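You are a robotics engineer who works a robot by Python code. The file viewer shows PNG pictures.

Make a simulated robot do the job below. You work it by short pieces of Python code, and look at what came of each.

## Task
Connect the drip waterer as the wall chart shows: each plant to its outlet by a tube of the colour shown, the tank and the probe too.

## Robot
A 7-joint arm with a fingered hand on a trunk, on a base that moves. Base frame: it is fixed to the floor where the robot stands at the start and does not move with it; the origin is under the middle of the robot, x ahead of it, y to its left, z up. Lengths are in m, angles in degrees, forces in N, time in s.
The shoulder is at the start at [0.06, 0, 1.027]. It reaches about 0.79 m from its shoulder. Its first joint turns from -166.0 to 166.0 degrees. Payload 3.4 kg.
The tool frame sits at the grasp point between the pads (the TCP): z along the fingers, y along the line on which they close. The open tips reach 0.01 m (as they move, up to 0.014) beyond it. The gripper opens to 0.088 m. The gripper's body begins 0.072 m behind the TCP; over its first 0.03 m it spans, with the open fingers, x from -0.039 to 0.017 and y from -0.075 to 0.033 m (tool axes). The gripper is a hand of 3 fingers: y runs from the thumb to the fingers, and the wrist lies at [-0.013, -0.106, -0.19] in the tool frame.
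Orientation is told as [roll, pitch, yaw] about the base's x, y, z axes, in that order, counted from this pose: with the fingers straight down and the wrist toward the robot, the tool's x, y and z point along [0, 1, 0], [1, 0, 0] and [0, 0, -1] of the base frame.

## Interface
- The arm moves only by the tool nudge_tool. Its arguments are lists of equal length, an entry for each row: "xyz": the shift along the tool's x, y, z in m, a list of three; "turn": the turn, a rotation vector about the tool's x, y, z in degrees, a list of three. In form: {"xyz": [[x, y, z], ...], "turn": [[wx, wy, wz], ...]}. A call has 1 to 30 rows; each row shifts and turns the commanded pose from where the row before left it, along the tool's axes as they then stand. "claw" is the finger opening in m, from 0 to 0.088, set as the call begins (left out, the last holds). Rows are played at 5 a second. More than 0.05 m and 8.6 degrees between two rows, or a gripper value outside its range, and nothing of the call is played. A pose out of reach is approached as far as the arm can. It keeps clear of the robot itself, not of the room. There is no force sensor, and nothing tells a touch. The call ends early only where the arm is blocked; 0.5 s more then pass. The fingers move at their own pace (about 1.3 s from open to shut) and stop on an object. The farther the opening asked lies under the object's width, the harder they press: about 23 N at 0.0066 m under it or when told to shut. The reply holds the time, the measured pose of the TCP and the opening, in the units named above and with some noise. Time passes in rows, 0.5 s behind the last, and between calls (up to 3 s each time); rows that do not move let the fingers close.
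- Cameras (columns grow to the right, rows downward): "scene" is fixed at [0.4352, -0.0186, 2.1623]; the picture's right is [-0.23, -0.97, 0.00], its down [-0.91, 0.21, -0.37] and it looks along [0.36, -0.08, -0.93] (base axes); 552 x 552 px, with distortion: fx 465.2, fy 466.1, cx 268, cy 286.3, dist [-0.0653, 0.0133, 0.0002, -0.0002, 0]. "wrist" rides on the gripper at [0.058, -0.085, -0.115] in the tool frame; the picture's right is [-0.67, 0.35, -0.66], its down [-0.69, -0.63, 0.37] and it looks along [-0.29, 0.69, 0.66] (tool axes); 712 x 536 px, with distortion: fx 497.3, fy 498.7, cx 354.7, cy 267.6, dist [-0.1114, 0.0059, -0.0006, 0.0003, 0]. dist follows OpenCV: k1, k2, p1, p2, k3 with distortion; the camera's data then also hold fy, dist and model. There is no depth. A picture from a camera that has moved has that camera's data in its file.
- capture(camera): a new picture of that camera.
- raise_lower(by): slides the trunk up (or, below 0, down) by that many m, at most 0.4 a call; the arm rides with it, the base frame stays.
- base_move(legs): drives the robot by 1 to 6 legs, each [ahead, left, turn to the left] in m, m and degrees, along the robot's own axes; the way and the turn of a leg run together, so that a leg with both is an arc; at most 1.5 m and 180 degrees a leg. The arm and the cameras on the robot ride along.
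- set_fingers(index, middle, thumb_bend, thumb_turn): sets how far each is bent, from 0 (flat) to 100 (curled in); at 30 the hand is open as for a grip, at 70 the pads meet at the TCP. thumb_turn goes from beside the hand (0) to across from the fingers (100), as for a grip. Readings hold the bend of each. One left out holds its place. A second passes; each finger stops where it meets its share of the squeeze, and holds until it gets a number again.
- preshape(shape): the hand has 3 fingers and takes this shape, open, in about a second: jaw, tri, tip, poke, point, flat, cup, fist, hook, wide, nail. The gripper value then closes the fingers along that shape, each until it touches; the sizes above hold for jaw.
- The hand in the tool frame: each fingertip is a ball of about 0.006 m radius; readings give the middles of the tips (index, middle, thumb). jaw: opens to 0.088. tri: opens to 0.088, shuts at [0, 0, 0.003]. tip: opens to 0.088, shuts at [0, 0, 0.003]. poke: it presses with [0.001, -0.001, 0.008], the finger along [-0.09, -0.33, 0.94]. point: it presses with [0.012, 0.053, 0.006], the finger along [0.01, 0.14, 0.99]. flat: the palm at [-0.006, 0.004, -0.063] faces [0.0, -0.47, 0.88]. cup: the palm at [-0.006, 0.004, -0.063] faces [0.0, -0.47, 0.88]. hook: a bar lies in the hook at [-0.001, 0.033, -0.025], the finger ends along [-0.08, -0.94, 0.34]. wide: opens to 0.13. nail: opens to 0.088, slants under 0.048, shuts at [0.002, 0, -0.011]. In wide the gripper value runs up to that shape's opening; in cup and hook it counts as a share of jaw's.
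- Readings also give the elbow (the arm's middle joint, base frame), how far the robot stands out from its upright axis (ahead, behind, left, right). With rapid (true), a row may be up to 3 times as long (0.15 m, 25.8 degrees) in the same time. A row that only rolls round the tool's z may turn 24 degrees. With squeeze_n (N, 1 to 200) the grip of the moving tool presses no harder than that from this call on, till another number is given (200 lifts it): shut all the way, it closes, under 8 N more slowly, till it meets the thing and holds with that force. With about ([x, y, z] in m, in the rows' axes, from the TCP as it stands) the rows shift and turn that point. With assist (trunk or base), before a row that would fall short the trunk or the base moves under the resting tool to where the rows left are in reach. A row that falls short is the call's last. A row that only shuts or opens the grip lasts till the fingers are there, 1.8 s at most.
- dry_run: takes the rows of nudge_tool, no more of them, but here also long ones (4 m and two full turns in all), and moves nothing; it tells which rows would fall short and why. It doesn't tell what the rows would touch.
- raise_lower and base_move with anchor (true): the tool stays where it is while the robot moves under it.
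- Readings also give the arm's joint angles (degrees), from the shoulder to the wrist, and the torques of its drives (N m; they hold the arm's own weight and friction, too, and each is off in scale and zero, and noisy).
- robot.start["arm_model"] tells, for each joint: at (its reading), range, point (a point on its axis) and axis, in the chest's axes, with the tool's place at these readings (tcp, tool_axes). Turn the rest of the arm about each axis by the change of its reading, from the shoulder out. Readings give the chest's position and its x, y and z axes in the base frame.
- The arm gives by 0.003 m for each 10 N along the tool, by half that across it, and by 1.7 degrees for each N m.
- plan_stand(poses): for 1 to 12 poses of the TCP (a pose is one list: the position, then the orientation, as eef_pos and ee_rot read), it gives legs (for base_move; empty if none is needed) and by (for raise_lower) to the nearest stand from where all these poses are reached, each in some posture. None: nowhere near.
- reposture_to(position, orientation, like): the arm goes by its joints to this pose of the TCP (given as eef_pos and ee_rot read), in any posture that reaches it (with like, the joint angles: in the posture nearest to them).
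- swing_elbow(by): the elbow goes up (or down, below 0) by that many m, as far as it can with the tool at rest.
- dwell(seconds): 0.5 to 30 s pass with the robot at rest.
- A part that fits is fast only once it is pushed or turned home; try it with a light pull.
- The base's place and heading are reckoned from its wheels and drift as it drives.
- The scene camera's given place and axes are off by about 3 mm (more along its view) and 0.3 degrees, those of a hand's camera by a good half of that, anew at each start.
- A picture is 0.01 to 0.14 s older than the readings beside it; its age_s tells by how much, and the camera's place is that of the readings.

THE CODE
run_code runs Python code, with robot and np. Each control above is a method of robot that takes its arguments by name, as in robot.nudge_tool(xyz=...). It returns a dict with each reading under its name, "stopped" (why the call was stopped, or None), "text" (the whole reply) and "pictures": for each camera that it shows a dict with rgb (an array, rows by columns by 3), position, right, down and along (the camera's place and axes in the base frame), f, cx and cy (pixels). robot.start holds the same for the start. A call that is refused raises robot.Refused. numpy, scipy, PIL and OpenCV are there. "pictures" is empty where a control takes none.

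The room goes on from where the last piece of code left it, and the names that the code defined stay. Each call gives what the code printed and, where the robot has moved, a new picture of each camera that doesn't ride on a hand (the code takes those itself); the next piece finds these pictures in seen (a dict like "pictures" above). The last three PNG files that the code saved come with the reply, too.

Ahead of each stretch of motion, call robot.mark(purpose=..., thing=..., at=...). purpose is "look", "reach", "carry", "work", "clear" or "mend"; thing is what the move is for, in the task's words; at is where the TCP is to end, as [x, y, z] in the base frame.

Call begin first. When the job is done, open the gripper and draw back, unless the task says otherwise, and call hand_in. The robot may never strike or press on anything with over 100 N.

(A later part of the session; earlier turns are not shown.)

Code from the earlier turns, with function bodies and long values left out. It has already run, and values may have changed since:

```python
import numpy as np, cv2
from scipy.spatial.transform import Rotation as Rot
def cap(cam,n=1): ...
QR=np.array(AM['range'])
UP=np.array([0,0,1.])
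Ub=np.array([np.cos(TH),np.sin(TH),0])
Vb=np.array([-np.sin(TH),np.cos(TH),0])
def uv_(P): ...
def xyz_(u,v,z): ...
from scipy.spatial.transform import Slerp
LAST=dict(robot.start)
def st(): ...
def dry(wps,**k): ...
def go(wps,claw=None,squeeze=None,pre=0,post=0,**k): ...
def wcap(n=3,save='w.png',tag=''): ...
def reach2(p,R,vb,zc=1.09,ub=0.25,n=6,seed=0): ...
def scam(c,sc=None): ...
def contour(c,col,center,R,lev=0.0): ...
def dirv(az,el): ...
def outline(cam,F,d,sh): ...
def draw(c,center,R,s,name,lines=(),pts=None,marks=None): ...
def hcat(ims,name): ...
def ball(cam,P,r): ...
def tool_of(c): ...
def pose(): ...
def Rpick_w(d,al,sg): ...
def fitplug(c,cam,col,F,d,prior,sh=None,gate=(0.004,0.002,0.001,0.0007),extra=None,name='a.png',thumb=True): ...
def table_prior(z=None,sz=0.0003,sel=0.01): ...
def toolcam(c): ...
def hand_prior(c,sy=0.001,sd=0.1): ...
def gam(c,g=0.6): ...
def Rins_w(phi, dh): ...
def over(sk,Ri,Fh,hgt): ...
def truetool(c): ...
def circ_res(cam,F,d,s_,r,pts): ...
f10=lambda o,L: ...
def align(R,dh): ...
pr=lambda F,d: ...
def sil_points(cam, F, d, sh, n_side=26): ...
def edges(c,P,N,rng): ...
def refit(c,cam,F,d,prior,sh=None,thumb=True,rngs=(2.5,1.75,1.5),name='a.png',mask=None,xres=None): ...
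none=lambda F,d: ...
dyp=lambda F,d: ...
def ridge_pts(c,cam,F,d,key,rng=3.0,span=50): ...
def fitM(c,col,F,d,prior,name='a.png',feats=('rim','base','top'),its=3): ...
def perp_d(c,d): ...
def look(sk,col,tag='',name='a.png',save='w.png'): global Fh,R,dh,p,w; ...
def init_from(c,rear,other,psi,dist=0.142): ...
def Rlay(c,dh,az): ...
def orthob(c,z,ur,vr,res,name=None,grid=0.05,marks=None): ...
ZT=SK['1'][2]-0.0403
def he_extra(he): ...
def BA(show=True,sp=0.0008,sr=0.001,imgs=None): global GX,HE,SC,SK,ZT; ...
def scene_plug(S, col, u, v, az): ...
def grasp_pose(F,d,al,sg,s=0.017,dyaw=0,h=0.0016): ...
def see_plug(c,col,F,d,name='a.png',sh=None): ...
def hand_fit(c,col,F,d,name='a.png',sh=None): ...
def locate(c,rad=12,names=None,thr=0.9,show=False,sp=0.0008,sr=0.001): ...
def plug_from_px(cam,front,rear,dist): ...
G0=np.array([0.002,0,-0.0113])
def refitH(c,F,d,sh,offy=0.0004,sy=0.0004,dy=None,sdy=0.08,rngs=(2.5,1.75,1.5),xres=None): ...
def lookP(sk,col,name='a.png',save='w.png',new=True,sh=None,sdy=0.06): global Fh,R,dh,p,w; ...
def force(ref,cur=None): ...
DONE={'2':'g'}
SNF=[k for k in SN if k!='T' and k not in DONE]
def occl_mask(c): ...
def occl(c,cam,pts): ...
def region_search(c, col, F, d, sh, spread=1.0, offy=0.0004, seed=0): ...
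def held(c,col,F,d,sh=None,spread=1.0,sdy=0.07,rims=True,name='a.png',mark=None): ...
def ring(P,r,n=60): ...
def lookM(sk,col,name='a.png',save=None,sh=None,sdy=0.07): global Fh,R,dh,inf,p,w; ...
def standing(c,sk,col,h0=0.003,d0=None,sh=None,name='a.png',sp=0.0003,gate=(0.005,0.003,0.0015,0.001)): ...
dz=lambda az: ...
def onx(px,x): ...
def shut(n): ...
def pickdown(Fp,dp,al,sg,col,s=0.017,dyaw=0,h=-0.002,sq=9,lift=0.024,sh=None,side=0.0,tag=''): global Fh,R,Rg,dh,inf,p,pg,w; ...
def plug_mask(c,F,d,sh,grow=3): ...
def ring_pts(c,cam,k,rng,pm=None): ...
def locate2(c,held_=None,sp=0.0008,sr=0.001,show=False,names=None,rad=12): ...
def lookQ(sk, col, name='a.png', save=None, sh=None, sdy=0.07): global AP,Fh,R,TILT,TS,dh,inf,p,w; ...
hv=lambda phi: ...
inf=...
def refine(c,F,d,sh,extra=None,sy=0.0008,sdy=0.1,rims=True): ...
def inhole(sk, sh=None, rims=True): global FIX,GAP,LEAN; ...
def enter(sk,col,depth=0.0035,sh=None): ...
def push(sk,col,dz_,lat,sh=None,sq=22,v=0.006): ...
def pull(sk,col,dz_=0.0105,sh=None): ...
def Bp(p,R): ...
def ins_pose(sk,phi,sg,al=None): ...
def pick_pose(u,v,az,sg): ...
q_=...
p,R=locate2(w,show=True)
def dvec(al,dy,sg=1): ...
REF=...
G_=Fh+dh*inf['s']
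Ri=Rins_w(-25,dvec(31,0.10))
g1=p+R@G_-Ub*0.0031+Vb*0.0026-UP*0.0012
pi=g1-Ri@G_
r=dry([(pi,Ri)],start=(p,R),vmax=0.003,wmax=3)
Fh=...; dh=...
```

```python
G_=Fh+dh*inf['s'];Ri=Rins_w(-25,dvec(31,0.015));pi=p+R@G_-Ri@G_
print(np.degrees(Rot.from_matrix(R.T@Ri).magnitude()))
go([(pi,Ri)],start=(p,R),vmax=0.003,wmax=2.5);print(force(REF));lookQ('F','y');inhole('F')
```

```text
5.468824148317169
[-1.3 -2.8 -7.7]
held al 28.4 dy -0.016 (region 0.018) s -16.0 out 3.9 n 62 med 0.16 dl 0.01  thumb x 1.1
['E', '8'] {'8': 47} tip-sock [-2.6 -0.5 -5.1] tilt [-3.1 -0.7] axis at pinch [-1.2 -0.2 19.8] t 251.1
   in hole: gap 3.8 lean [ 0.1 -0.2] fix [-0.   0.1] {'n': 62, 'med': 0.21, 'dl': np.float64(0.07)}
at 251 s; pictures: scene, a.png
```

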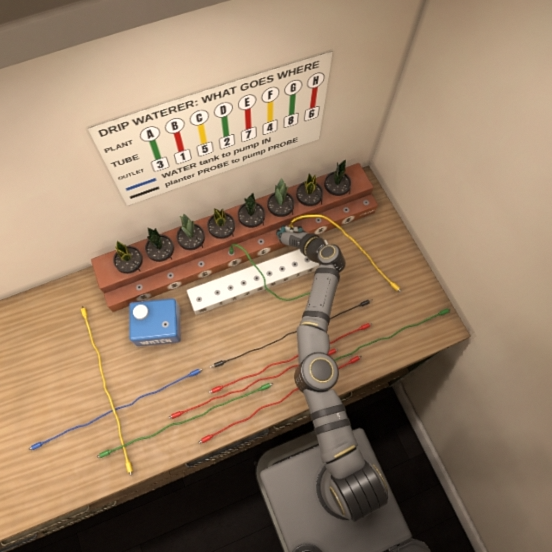

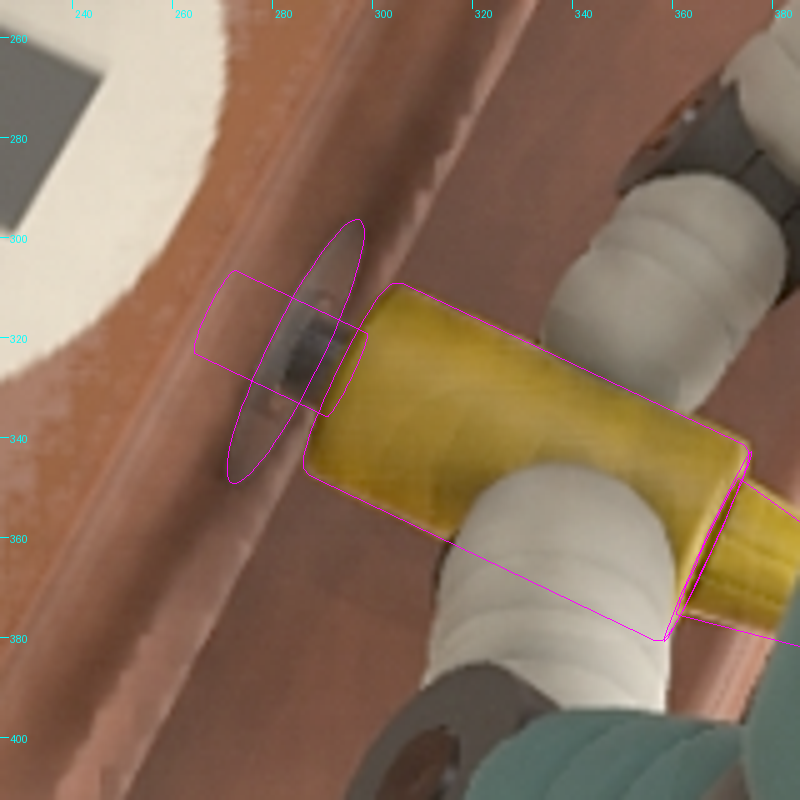

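```python
robot.mark(purpose='mend',thing='yellow tube plug in plant F',at=list(map(float,p+hv(-25)*0.004)))
go([(p+UP*0.0065+hv(-25)*0.002+Vb*0.001,R)],start=(p,R),claw=0.020,vmax=0.005,post=1);st();print(force(REF))
w=wcap(n=2,tag='F rel');p,R=locate2(w,show=True)
Fs,ds,inf2=standing(w,'F','y',h0=0.004,gate=(0.006,0.004,0.002,0.001))
mid=(w['tips'][0]+w['tips'][2])/2;print('plug axis in tool at s=17.5',np.round(R.T@(Fs-ds*0.0175-p)*1e3,1),np.round(mid*1e3,1))
```

```text
t 252.4 uvz [ 1.0173 -0.4132  0.9487] rpy [-59.0, 1.1, 75.0] gap 0.0211 q [-2.8, 87.8, -78.9, 41.3, 143.6, 55.6, -150.1] elb [ 0.5709 -0.2811  1.0817]
   tips [[0.0022, 0.0154, -0.01], [-0.0068, -0.0035, -0.041], [0.0003, -0.0174, -0.0121]] bend [71.0, 94.0, 50.0, 100.0] tq [1.2, -14.81, -3.82, -0.6, 0.51, -0.05, -0.02]
[-0.9 -0.1  0.4]
de [-0.54  0.27 -0.69 -0.58  0.31 -0.56] sd [0.1  0.08 0.14] bias 0.02 ['E', '8'] {'F': (39, 0.09), '8': (37, 0.22)}
standing: gap 3.5 tilt [-12.2   1.6] rear [ 6.4 -0.8 27.2] 83 0.2 [0.42 0.16 0.07 1.16 0.58]
plug axis in tool at s=17.5 [ 0.5  2.1 -4.1] [  1.2  -1.  -11. ]
at 252 s; pictures: scene, w.png, a.png
```

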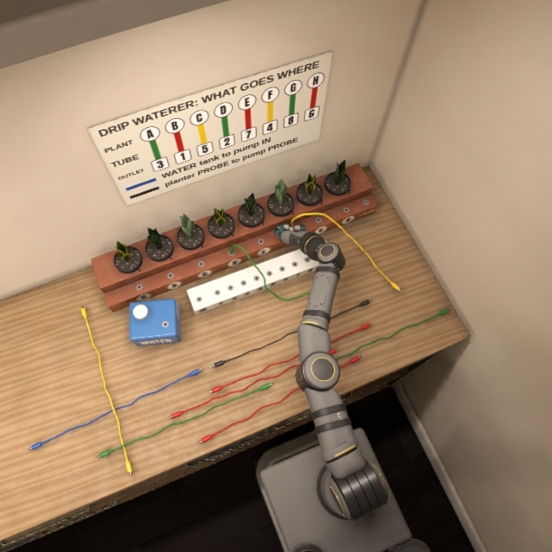

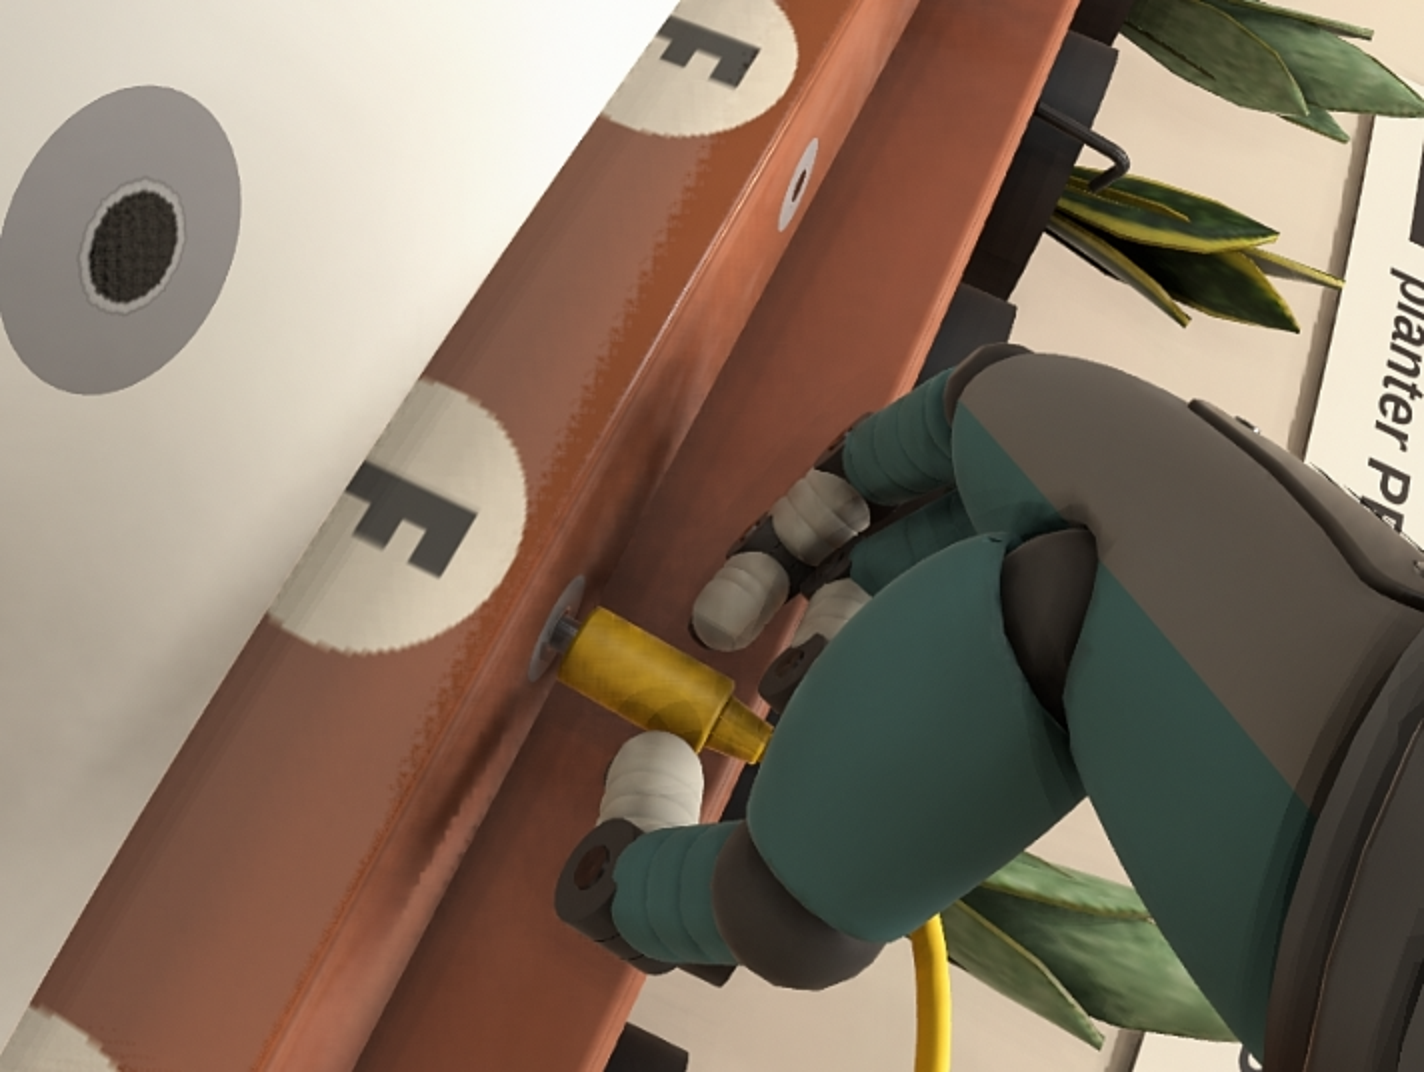

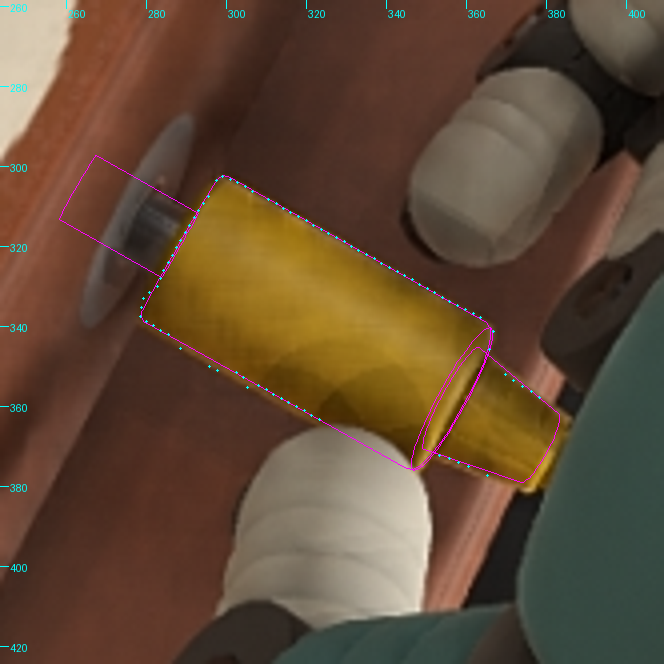

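```python
GPP=np.array([0.0022,-0.0013,-0.0106])
Ri=Rins_w(-19,dvec(31,0.0));pg=Fs-ds*0.0183-Ri@GPP
print(uv_(pg-p))
r=dry([(pg,Ri)],start=(p,R),vmax=0.004,wmax=3)
if 'every row' in r['text']:
    go([(pg,Ri)],start=(p,R),vmax=0.004,wmax=3);st();print(force(REF))
    w=wcap(n=1,tag='F pre',save=None);p,R=locate2(w,show=True)
    Fs,ds,inf2=standing(w,'F','y',h0=0.0035,d0=ds)
    mid=(w['tips'][0]+w['tips'][2])/2;print('plug axis in tool',np.round(R.T@(Fs-ds*0.0183-p)*1e3,1),np.round(mid*1e3,1))
```

```text
[ 0.0077  0.0014 -0.0012]
4 rows: every row is in reach
fingertips at the last pose, as now bent (base frame): [[1.072, -0.217, 0.951], [1.048, -0.232, 0.975], [1.066, -0.249, 0.953]]
t 253.9 uvz [ 1.0235 -0.4126  0.9468] rpy [-59.0, 0.1, 80.8] gap 0.021 q [11.4, 90.6, -79.1, 17.2, 141.8, 53.1, -145.7] elb [ 0.5533 -0.3414  1.0723]
   tips [[0.0022, 0.0154, -0.01], [-0.0068, -0.0038, -0.04], [0.0003, -0.0174, -0.0121]] bend [71.0, 93.0, 50.0, 100.0] tq [1.86, -14.41, -1.76, -0.67, 0.47, -0.21, -0.02]
[ 0.3 -0.6 -0.2]
de [ 0.03  0.49  0.63 -0.27 -0.26 -0.28] sd [0.12 0.11 0.16] bias 0.03 ['E'] {'F': (37, 0.11), '8': (24, 0.02)}
standing: gap 3.6 tilt [-5.3  3.4] rear [ 2.8 -2.  27.7] 79 0.16 [0.31 0.17 0.12 0.88 0.75]
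plug axis in tool [  3.2  -3.  -12.1] [  1.2  -1.  -11. ]
at 254 s; pictures: scene, a.png
```

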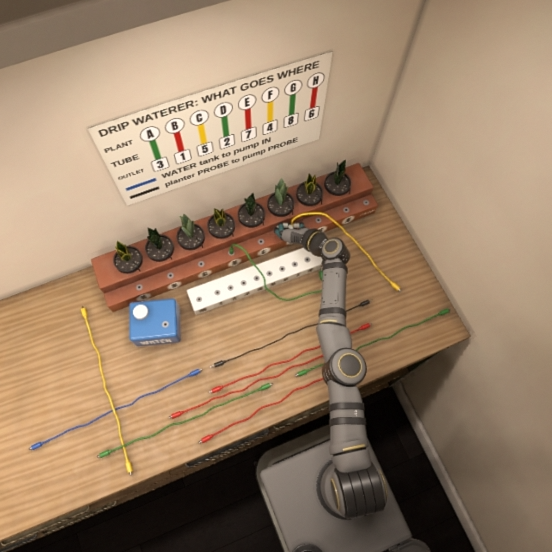

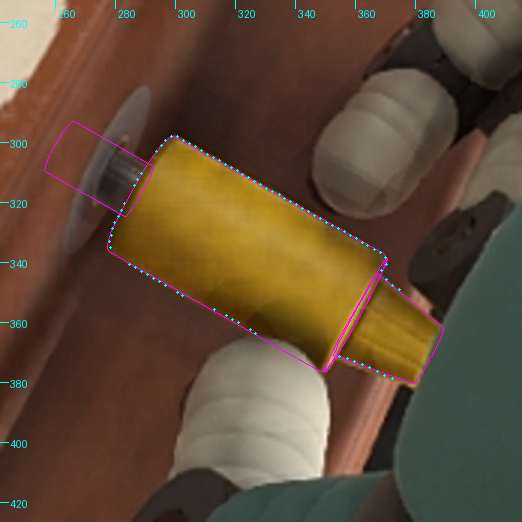

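```python
go([(p-hv(-19)*0.0014-R[:,1]*0.001,R)],start=(p,R),vmax=0.004,nmin=1);shut(22);print(force(REF))
dh=dvec(25,0.0);Fh=np.array([0.0025,-0.001,-0.011])+dh*0.018
lookQ('F','y');inhole('F')
```

```text
[-3.  -0.2 -1. ]
held al 28.3 dy 0.041 (region 0.034) s -18.0 out -3.0 n 68 med 0.13 dl -0.03  thumb x 2.1
['E'] {'F': 20, '8': 27} tip-sock [-2.3 -0.5 -5. ] tilt [-1.8  3. ] axis at pinch [-1.4 -1.9 21.9] t 256.7
   in hole: gap 3.9 lean [-0.5 -3.7] fix [0.2 1.6] {'n': 73, 'med': 0.17, 'dl': np.float64(0.03)}
at 257 s; pictures: scene, a.png
```

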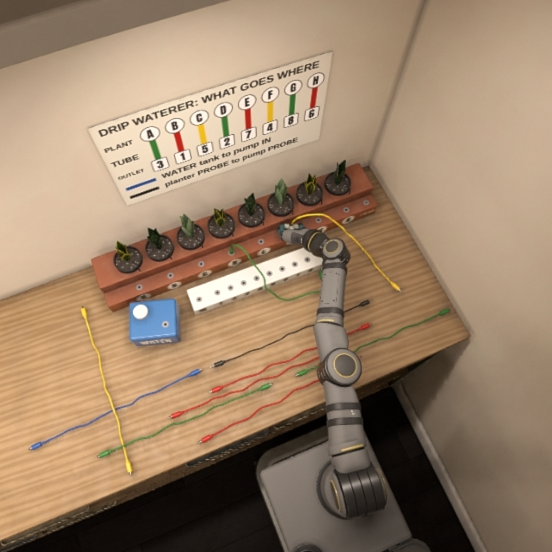

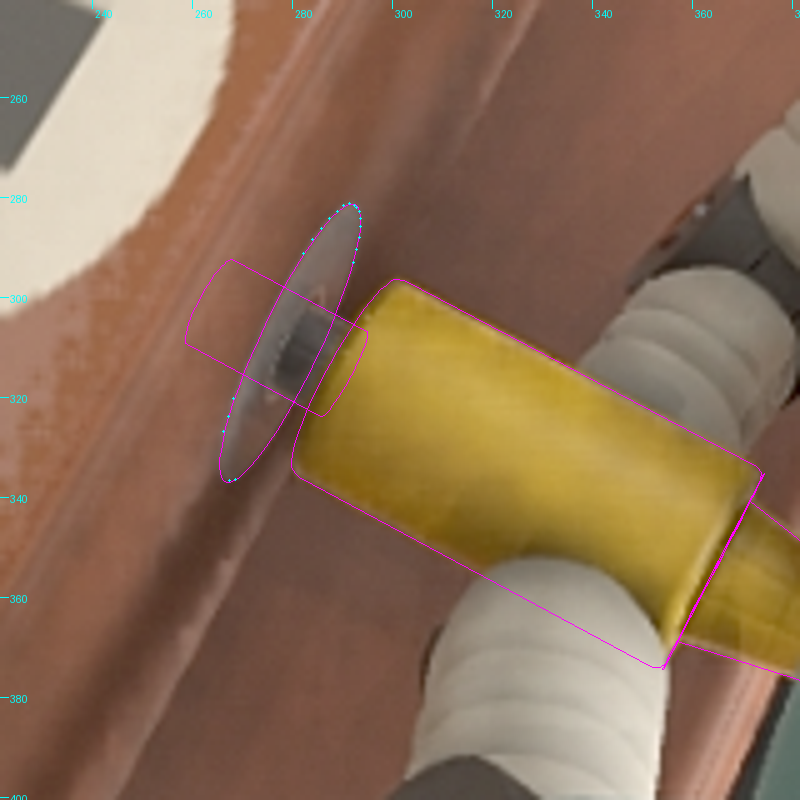

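```python
robot.mark(purpose='work',thing='yellow tube plug into plant F',at=list(map(float,p-UP*0.004)))
REF=dict(LAST);push('F','y',0.012,-Ub*0.0003+Vb*0.0003,v=0.005)
```

```text
force [ -2.7   0.4 -12.5]
held al 33.2 dy -0.016 (region 0.010) s -15.9 out -2.9 n 53 med 0.19 dl -0.18  thumb x 0.0
['E'] {'8': 21} tip-sock [ 0.2  0.4 -9.4] tilt [ 1.9 -1.4] axis at pinch [-0.6  1.  15.6] t 258.4
   in hole: gap -0.4 lean [-1.9  2. ] fix [ 0.6 -0.7] {'n': 57, 'med': 0.14, 'dl': np.float64(-0.21)}
at 258 s; pictures: scene, a.png
```

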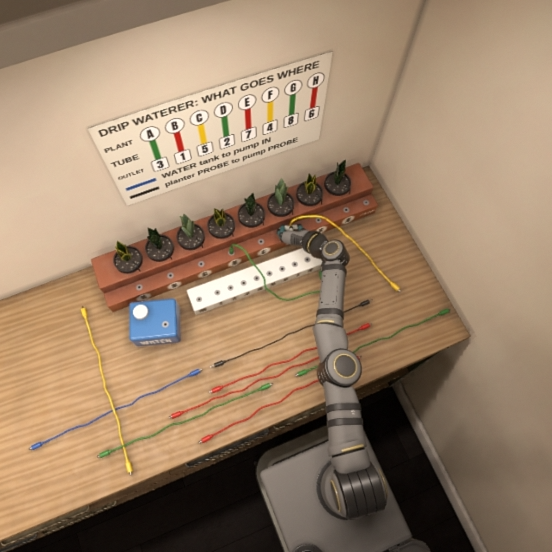

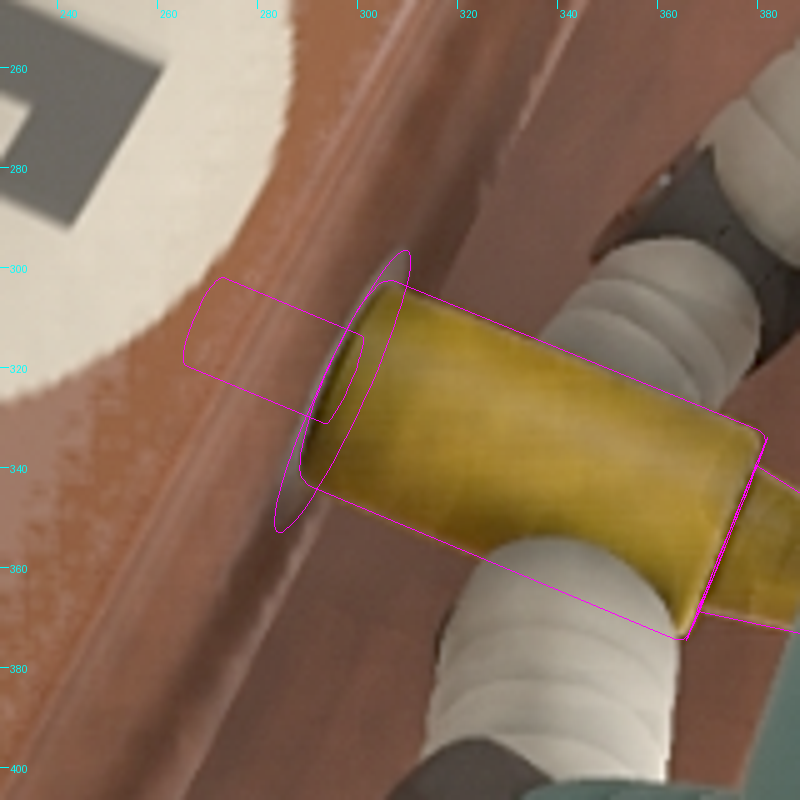

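```python
def finish(sk,col,phi,back=0.06,up=0.03,sh=None,claw=0.023,side=0.0,what=''):
    global w,p,R
    fz=-force(REF)[2];pull(sk,col,max(fz,0)*0.00055+0.0016,sh=sh)
    if GAP>0.0012: print('NOT HOME');return False
    h=hv(phi);wps=[(p-h*0.016+UP*0.001,R),(p-h*back+UP*up+np.cross(UP,h)*side,R)]
    robot.mark(purpose='clear',thing=what,at=list(map(float,wps[-1][0])))
    go(wps,start=(p,R),claw=claw,pre=2,vmax=0.025);st();DONE[sk]=col
    if sk in SNF: SNF.remove(sk)
    w=wcap(n=1,tag=sk+' clear');p,R=locate2(w);standing(w,sk,col,h0=0.0,sh=sh);return True
finish('F','y',-19,back=0.06,up=0.045,what='yellow tube plug in plant F')
```

```text
pull [-0.5 -1.2  1.1]
held al 32.2 dy -0.002 (region 0.011) s -17.1 out -3.9 n 64 med 0.19 dl -0.15  thumb x 1.1
['E'] {'8': 27} tip-sock [-0.7  0.1 -9.1] tilt [ 1.  -0.5] axis at pinch [-1.2  0.3 17.1] t 259.3
   in hole: gap -0.1 lean [-2.2  0.6] fix [ 0.8 -0.2] {'n': 65, 'med': 0.16, 'dl': np.float64(-0.13)}
t 262.3 uvz [ 0.9649 -0.3939  0.9895] rpy [-58.9, 0.1, 80.8] gap 0.0238 q [-15.1, 78.4, -77.6, 67.9, 141.0, 71.9, -159.5] elb [ 0.5631 -0.2245  1.1275]
   tips [[0.0019, 0.0181, -0.0101], [-0.008, -0.0042, -0.0402], [0.0013, -0.0175, -0.0111]] bend [70.0, 93.0, 50.0, 100.0] tq [1.59, -13.44, -5.57, -1.55, 0.53, 0.1, 0.01]
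standing: gap 0.4 tilt [0.4 1.3] rear [-0.2 -0.7 24.7] 103 0.14 [0.6  0.18 0.25 1.73 1.7 ]
at 262 s; pictures: scene, b.png, w.png, a.png
```

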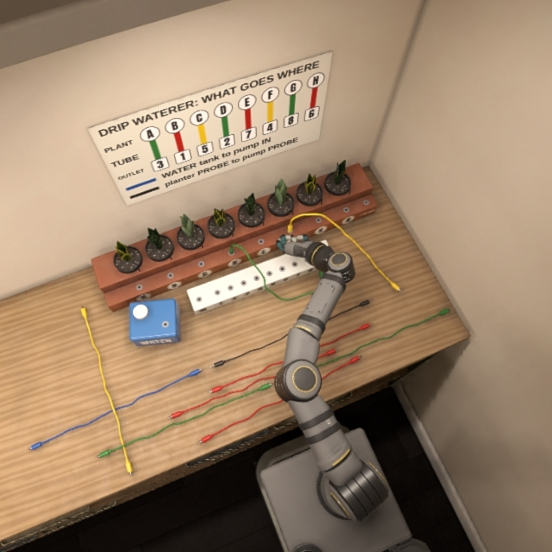

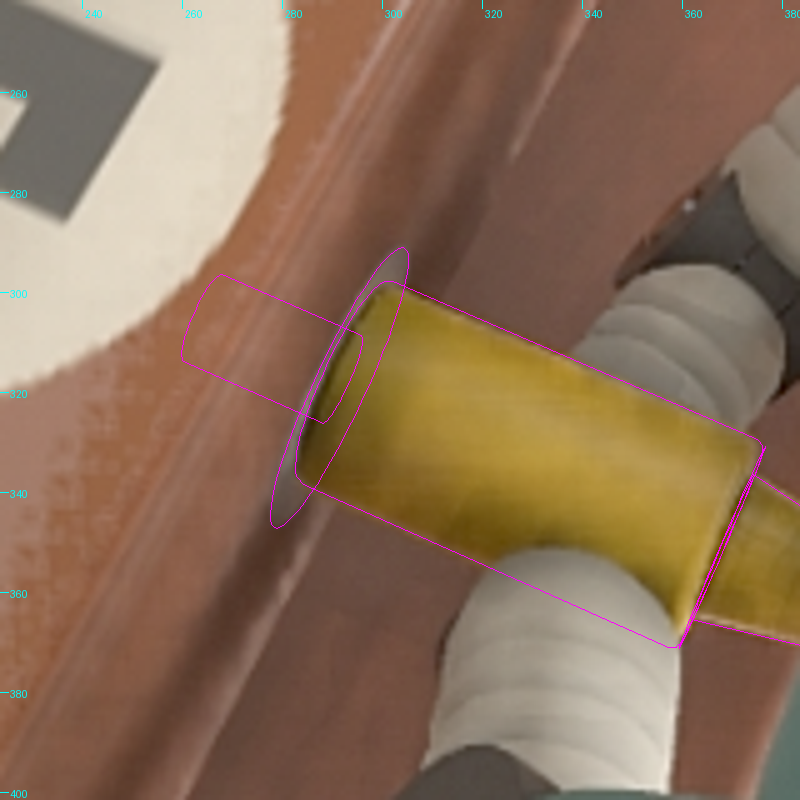

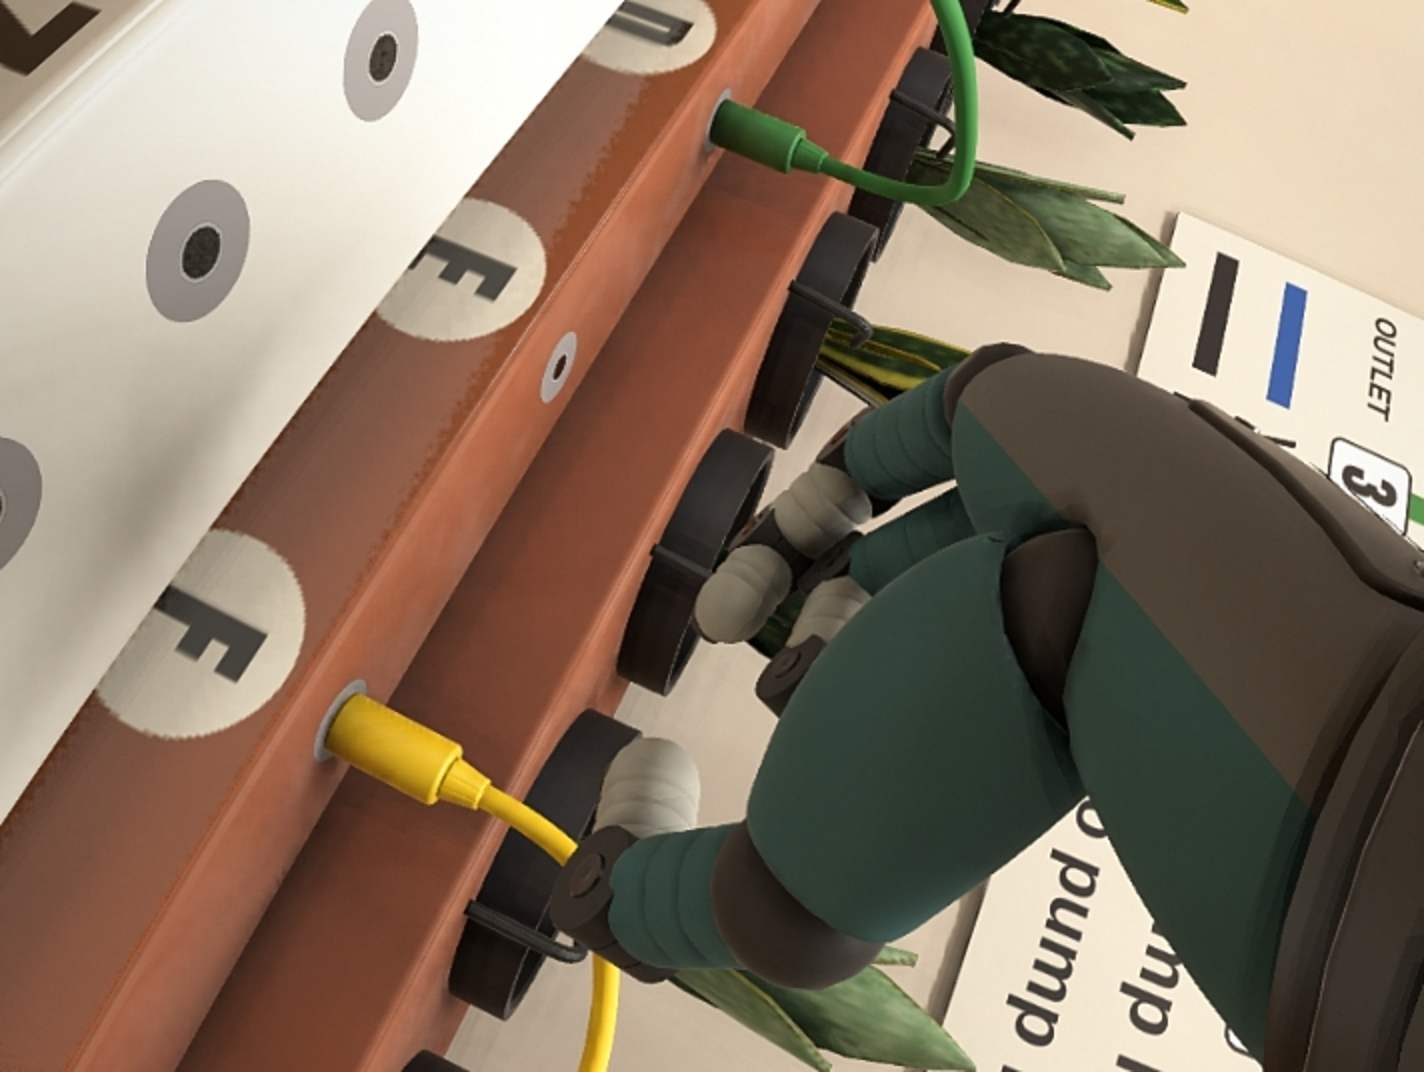

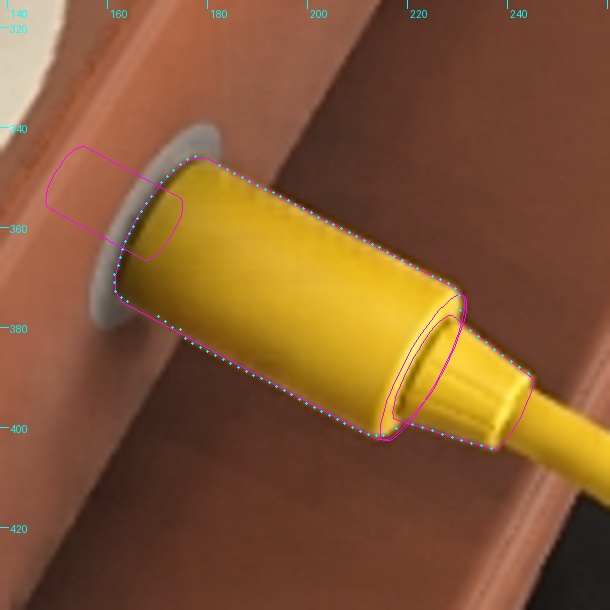

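```python
S=scam(cap('scene',6));orthob(S,0.885,(0.48,1.12),(-0.8,0.5),0.001,'a.png')
ops={'R3L M':pick_pose(0.553,0.027,95,-1),'G1L M':pick_pose(0.617,0.287,90,-1),'B M25':ins_pose('B',25,-1),'A M28':ins_pose('A',28,-1),'A M35':ins_pose('A',35,-1),'G3 M':pick_pose(0.856,-0.452,-22,-1),'Y2R M':pick_pose(0.74,-0.635,-155,-1),
'Y1near M':pick_pose(0.56,0.236,180,-1),'Y1near P':pick_pose(0.56,0.236,180,1),'bL M':pick_pose(0.702,0.452,90,-1),'5 M45':ins_pose('5',45,-1),'R3R':pick_pose(0.78,-0.27,-135,-1),'G1R':pick_pose(0.77,-0.1,-145,-1)}
for k,(pp,RR) in ops.items():
    s_=''
    for vb in (0.05,-0.06,-0.10,-0.13,-0.16,-0.257):
        r=reach2(*Bp(pp,RR),vb,zc=1.087,ub=0.25,n=6);s_+=' | %5s'%(r[0][0] if r else '-')
        if vb==-0.13: q_=r[0][1] if r else ''
    print('%-9s'%k,s_,q_)
```

```text
R3L M      |    28 |    31 |    31 |    31 |    31 |    27 [-19, 36, -12, 115, 42, 81, 139]
G1L M      |    23 |    27 |    27 |    26 |    26 |     - [1, 91, 80, 68, -31, 68, -145]
B M25      |    56 |    50 |    46 |    44 |    41 |     - [-28, 68, -29, 51, -27, 24, 128]
A M28      |    55 |    44 |    39 |    28 |     - |     - [-23, 76, -2, 30, -54, 41, 133]
A M35      |    58 |    51 |    46 |    38 |    26 |     - [-23, 70, -7, 41, -49, 30, 130]
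G3 M       |     - |     - |    26 |    46 |    54 |    63 [44, 70, 1, 48, -116, -58, 18]
Y2R M      |     - |     - |     - |     - |     - |    47 
Y1near M   |    15 |     - |     - |     - |     - |     - 
Y1near P   |    37 |    47 |    53 |    57 |    54 |    49 [-3, 61, 45, 88, 16, 49, -57]
bL M       |    10 |     - |     - |     - |     - |     - 
5 M45      |    30 |    63 |    63 |    62 |    58 |    50 [52, 55, 39, 85, -24, -2, 44]
R3R        |    59 |    61 |    60 |    57 |    55 |    47 [-18, 56, -23, 80, -44, 58, 62]
G1R        |    52 |    41 |    36 |    31 |    26 |     - [-37, 69, -32, 59, -19, 83, 63]
at 262 s; pictures: a.png
```

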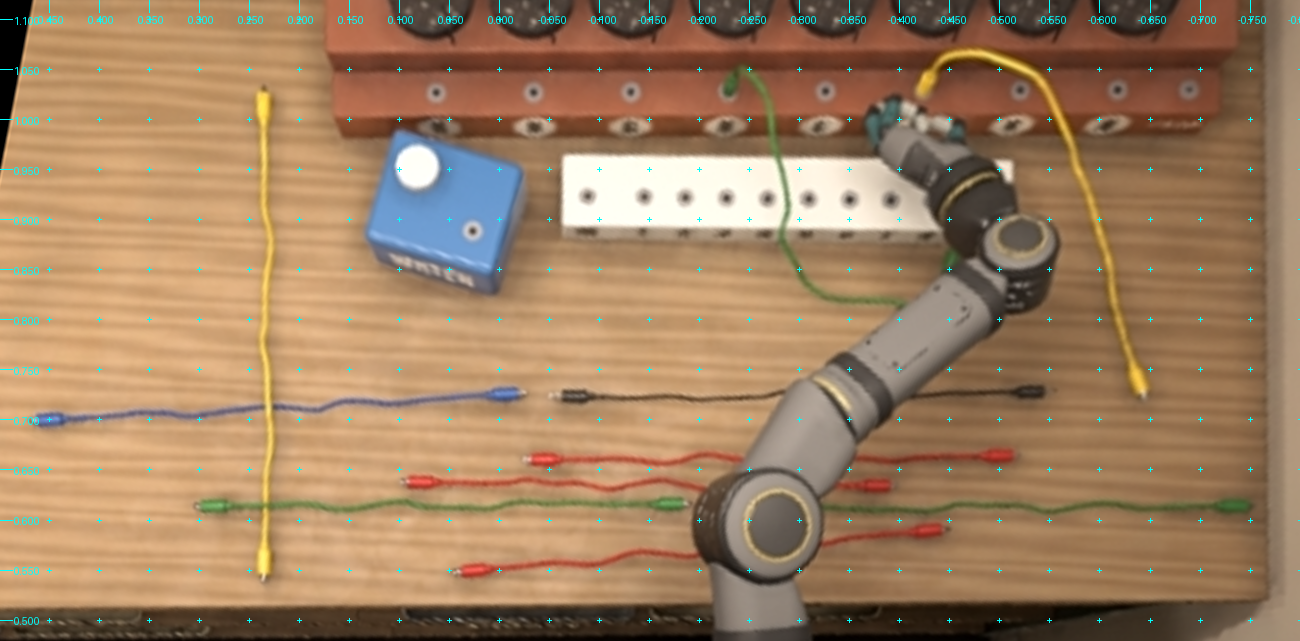

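```python
Fp,dp=xyz_(0.856,-0.452,ZT+0.0064)+dz(-22)*0.0124,dz(-22)
pg,Rg=grasp_pose(Fp,dp,46,-1,s=0.017,h=0)
wps=[(xyz_(0.88,-0.425,0.975),Slerp([0,1],Rot.from_matrix([R,Rg]))(0.7).as_matrix()),(pg+UP*0.04-dp*0.02,Rg)]
r=dry(wps)
if 'every row' in r['text']:
    robot.mark(purpose='reach',thing='green tube plug',at=list(map(float,pg)))
    go(wps,vmax=0.03,post=1);st()
    w=wcap(n=2,tag='G3 hoverM');p,R=locate2(w,show=True)
    Fp,dp=see_plug(w,'g',Fp,dp)
```

```text
6 rows: every row is in reach
fingertips at the last pose, as now bent (base frame): [[0.902, -0.278, 0.925], [0.883, -0.296, 0.953], [0.894, -0.313, 0.927]]
t 264.5 uvz [ 0.8424 -0.4442  0.9198] rpy [-46.2, -0.2, 77.9] gap 0.0236 q [-16.8, 78.6, -76.7, 91.7, 134.5, 88.5, -164.8] elb [ 0.561  -0.2183  1.1245]
   tips [[0.0019, 0.0181, -0.0101], [-0.008, -0.0042, -0.0402], [0.0013, -0.0175, -0.0111]] bend [70.0, 93.0, 50.0, 100.0] tq [1.62, -10.62, -5.84, -1.09, 0.47, 0.31, 0.02]
de [-0.3   0.95 -0.03 -0.7   1.   -1.66] ['C', '4', '5', '8', '2'] res [-9.4  6.1  0.2 -0.2  0.2  0.1 -0.1 -0.1  0.3 -0.6]
de [-0.13  0.92 -0.12 -0.67  0.73 -1.25] sd [0.41 0.3  0.27] bias 0.00 ['C', '4', '5', '8', '2'] {}
seen [ 0.8569 -0.4498  0.8861] az -13.4 el -1.7 moved [ 1.5  4.  -0.5] h 6.3 83 0.17
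at 265 s; pictures: scene, w.png, a.png
```

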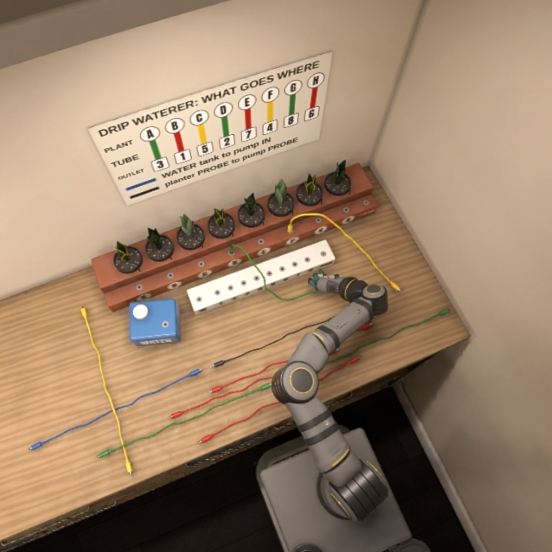

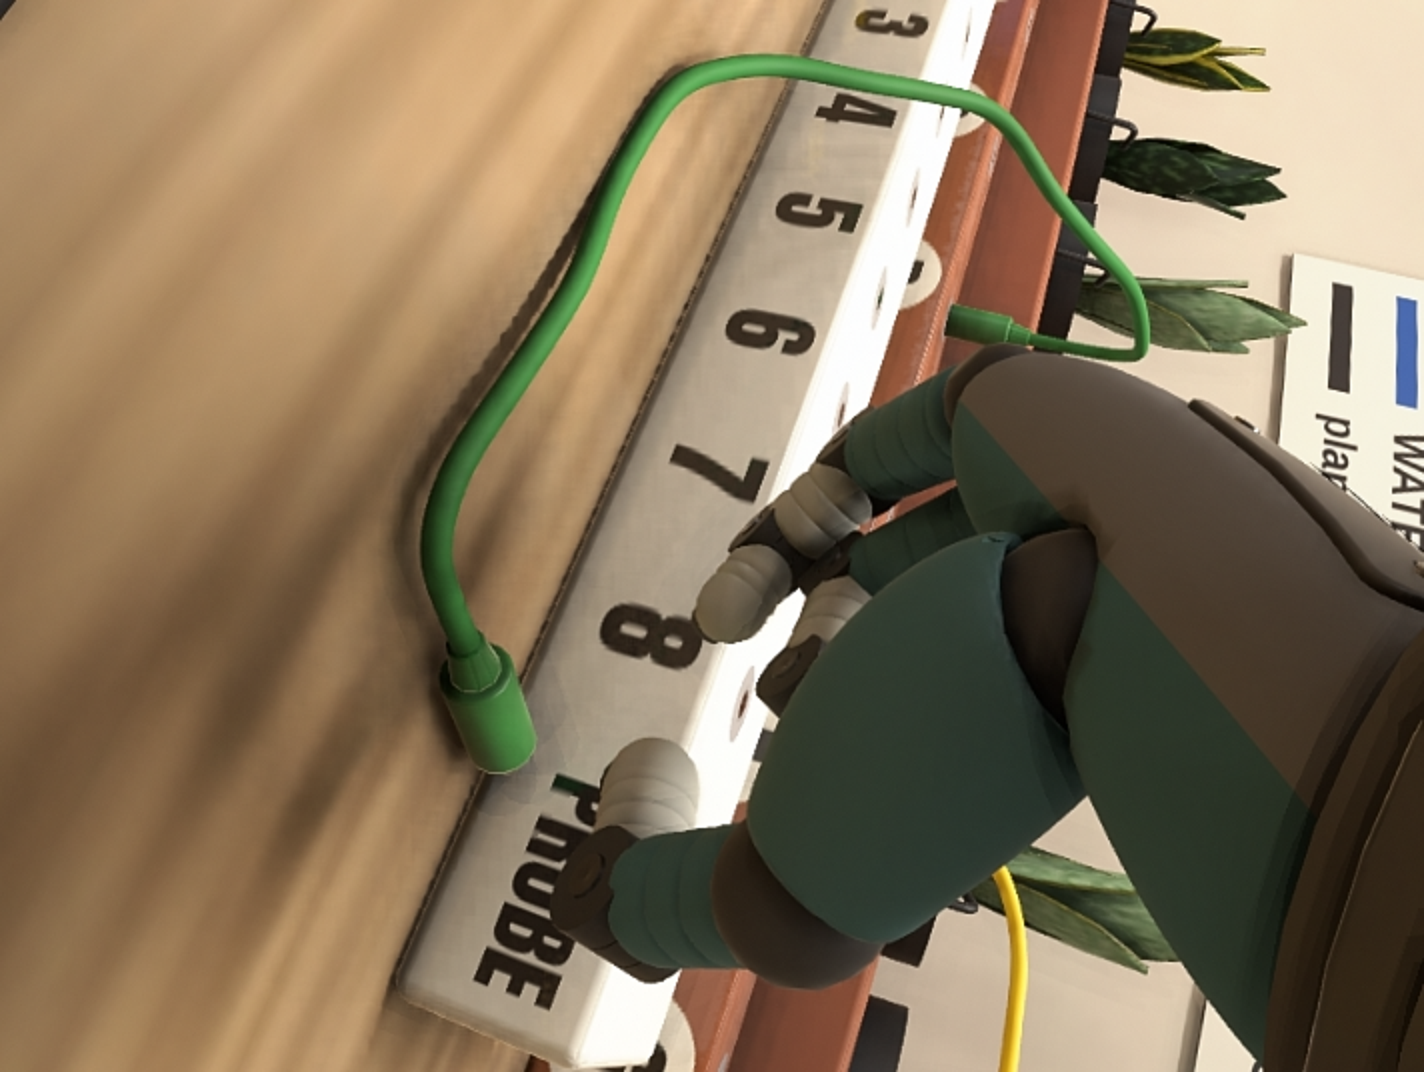

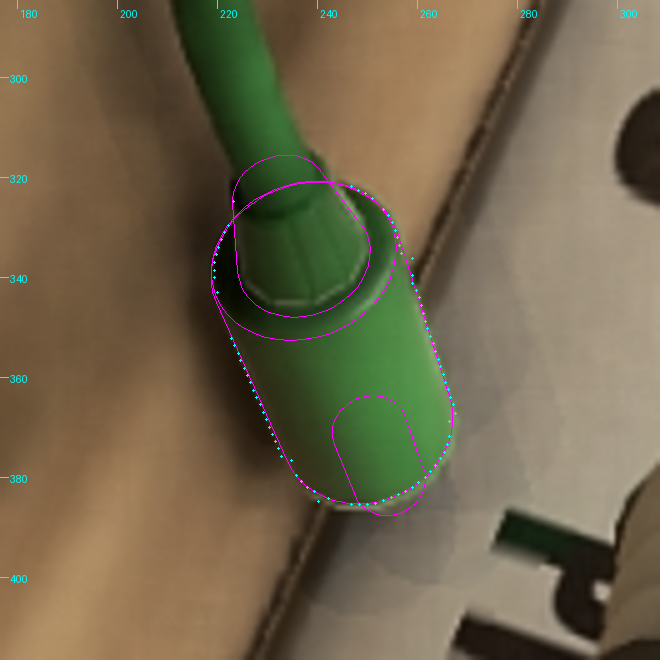

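```python
import inspect
S=scam(cap('scene',4))
orthob(S,ZT+0.004,(0.45,1.1),(-0.8,0.5),0.001,'o.png')
w=wcap(n=1,tag='recheck')
```

```text
at 265 s; pictures: o.png, w.png
```

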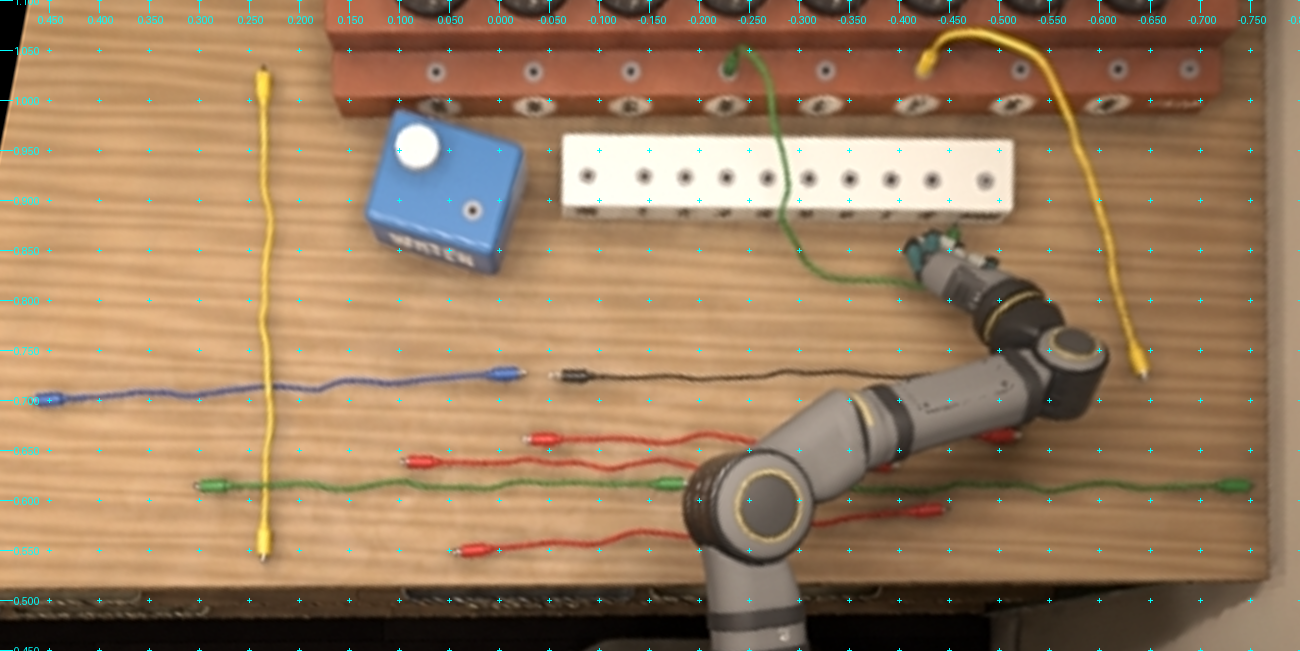

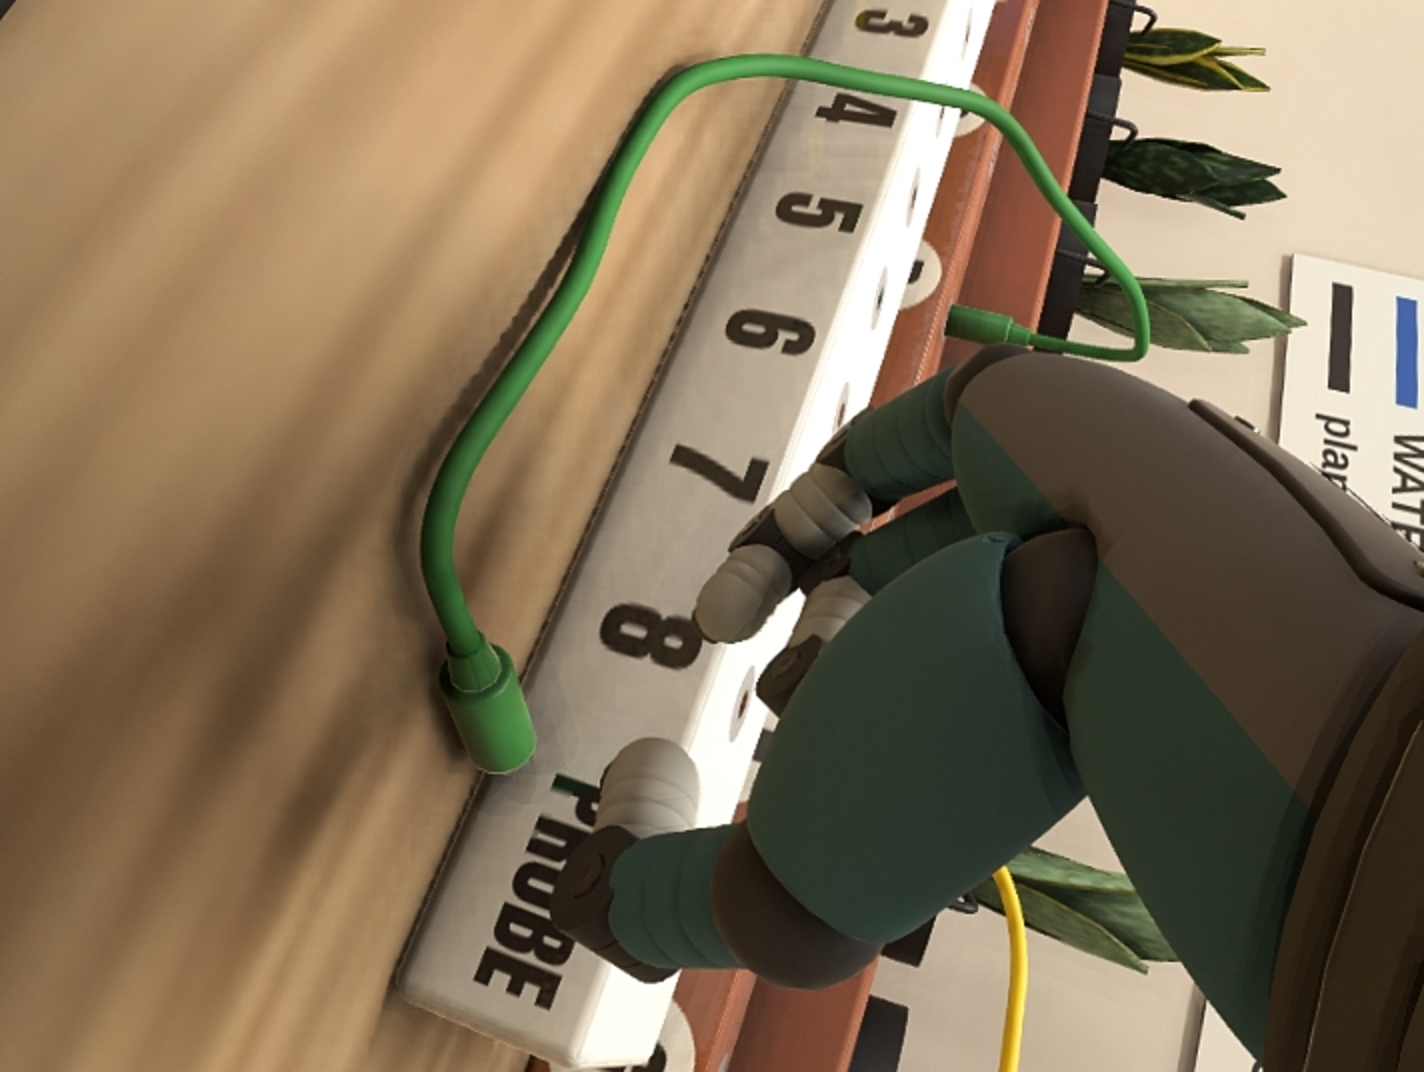

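```python
print(SNF)
p,R=locate2(w,show=True,names=None)
Fp,dp=see_plug(w,'g',Fp,dp)
pg,Rg=grasp_pose(Fp,dp,46,-1,s=0.0175,dyaw=-6,h=-0.001)
r=dry([(pg+UP*0.01,Rg),(pg,Rg)],start=(p,R),vmax=0.014)
print(uv_(pg),uv_(p),G0)
print(QR)
```

```text
['A', 'B', 'C', 'E', 'G', 'H', 'PR', 'IN', '1', '3', '4', '5', '6', '7', '8', 'pr', '2']
de [-0.27  0.99 -0.04 -0.67  1.01 -1.73] ['C', '4', '5', '8', '2'] res [-9.4  6.   0.2 -0.2  0.2  0.1 -0.1 -0.1  0.3 -0.6]
de [-0.1   0.94 -0.13 -0.66  0.74 -1.29] sd [0.41 0.3  0.27] bias 0.00 ['C', '4', '5', '8', '2'] {}
seen [ 0.8572 -0.4497  0.886 ] az -13.5 el -1.7 moved [ 0.2  0.  -0.1] h 6.2 84 0.17
6 rows: every row is in reach
fingertips at the last pose, as now bent (base frame): [[0.921, -0.281, 0.884], [0.903, -0.3, 0.912], [0.914, -0.316, 0.886]]
[ 0.8612 -0.4517  0.8788] [ 0.8418 -0.4452  0.9197] [ 0.002   0.     -0.0113]
[[-164.  164.]
 [ -84.  118.]
 [-147.  147.]
 [   2.  147.]
 [-164.  164.]
 [-115.  115.]
 [-172.  172.]]
at 265 s; pictures: scene, a.png
```

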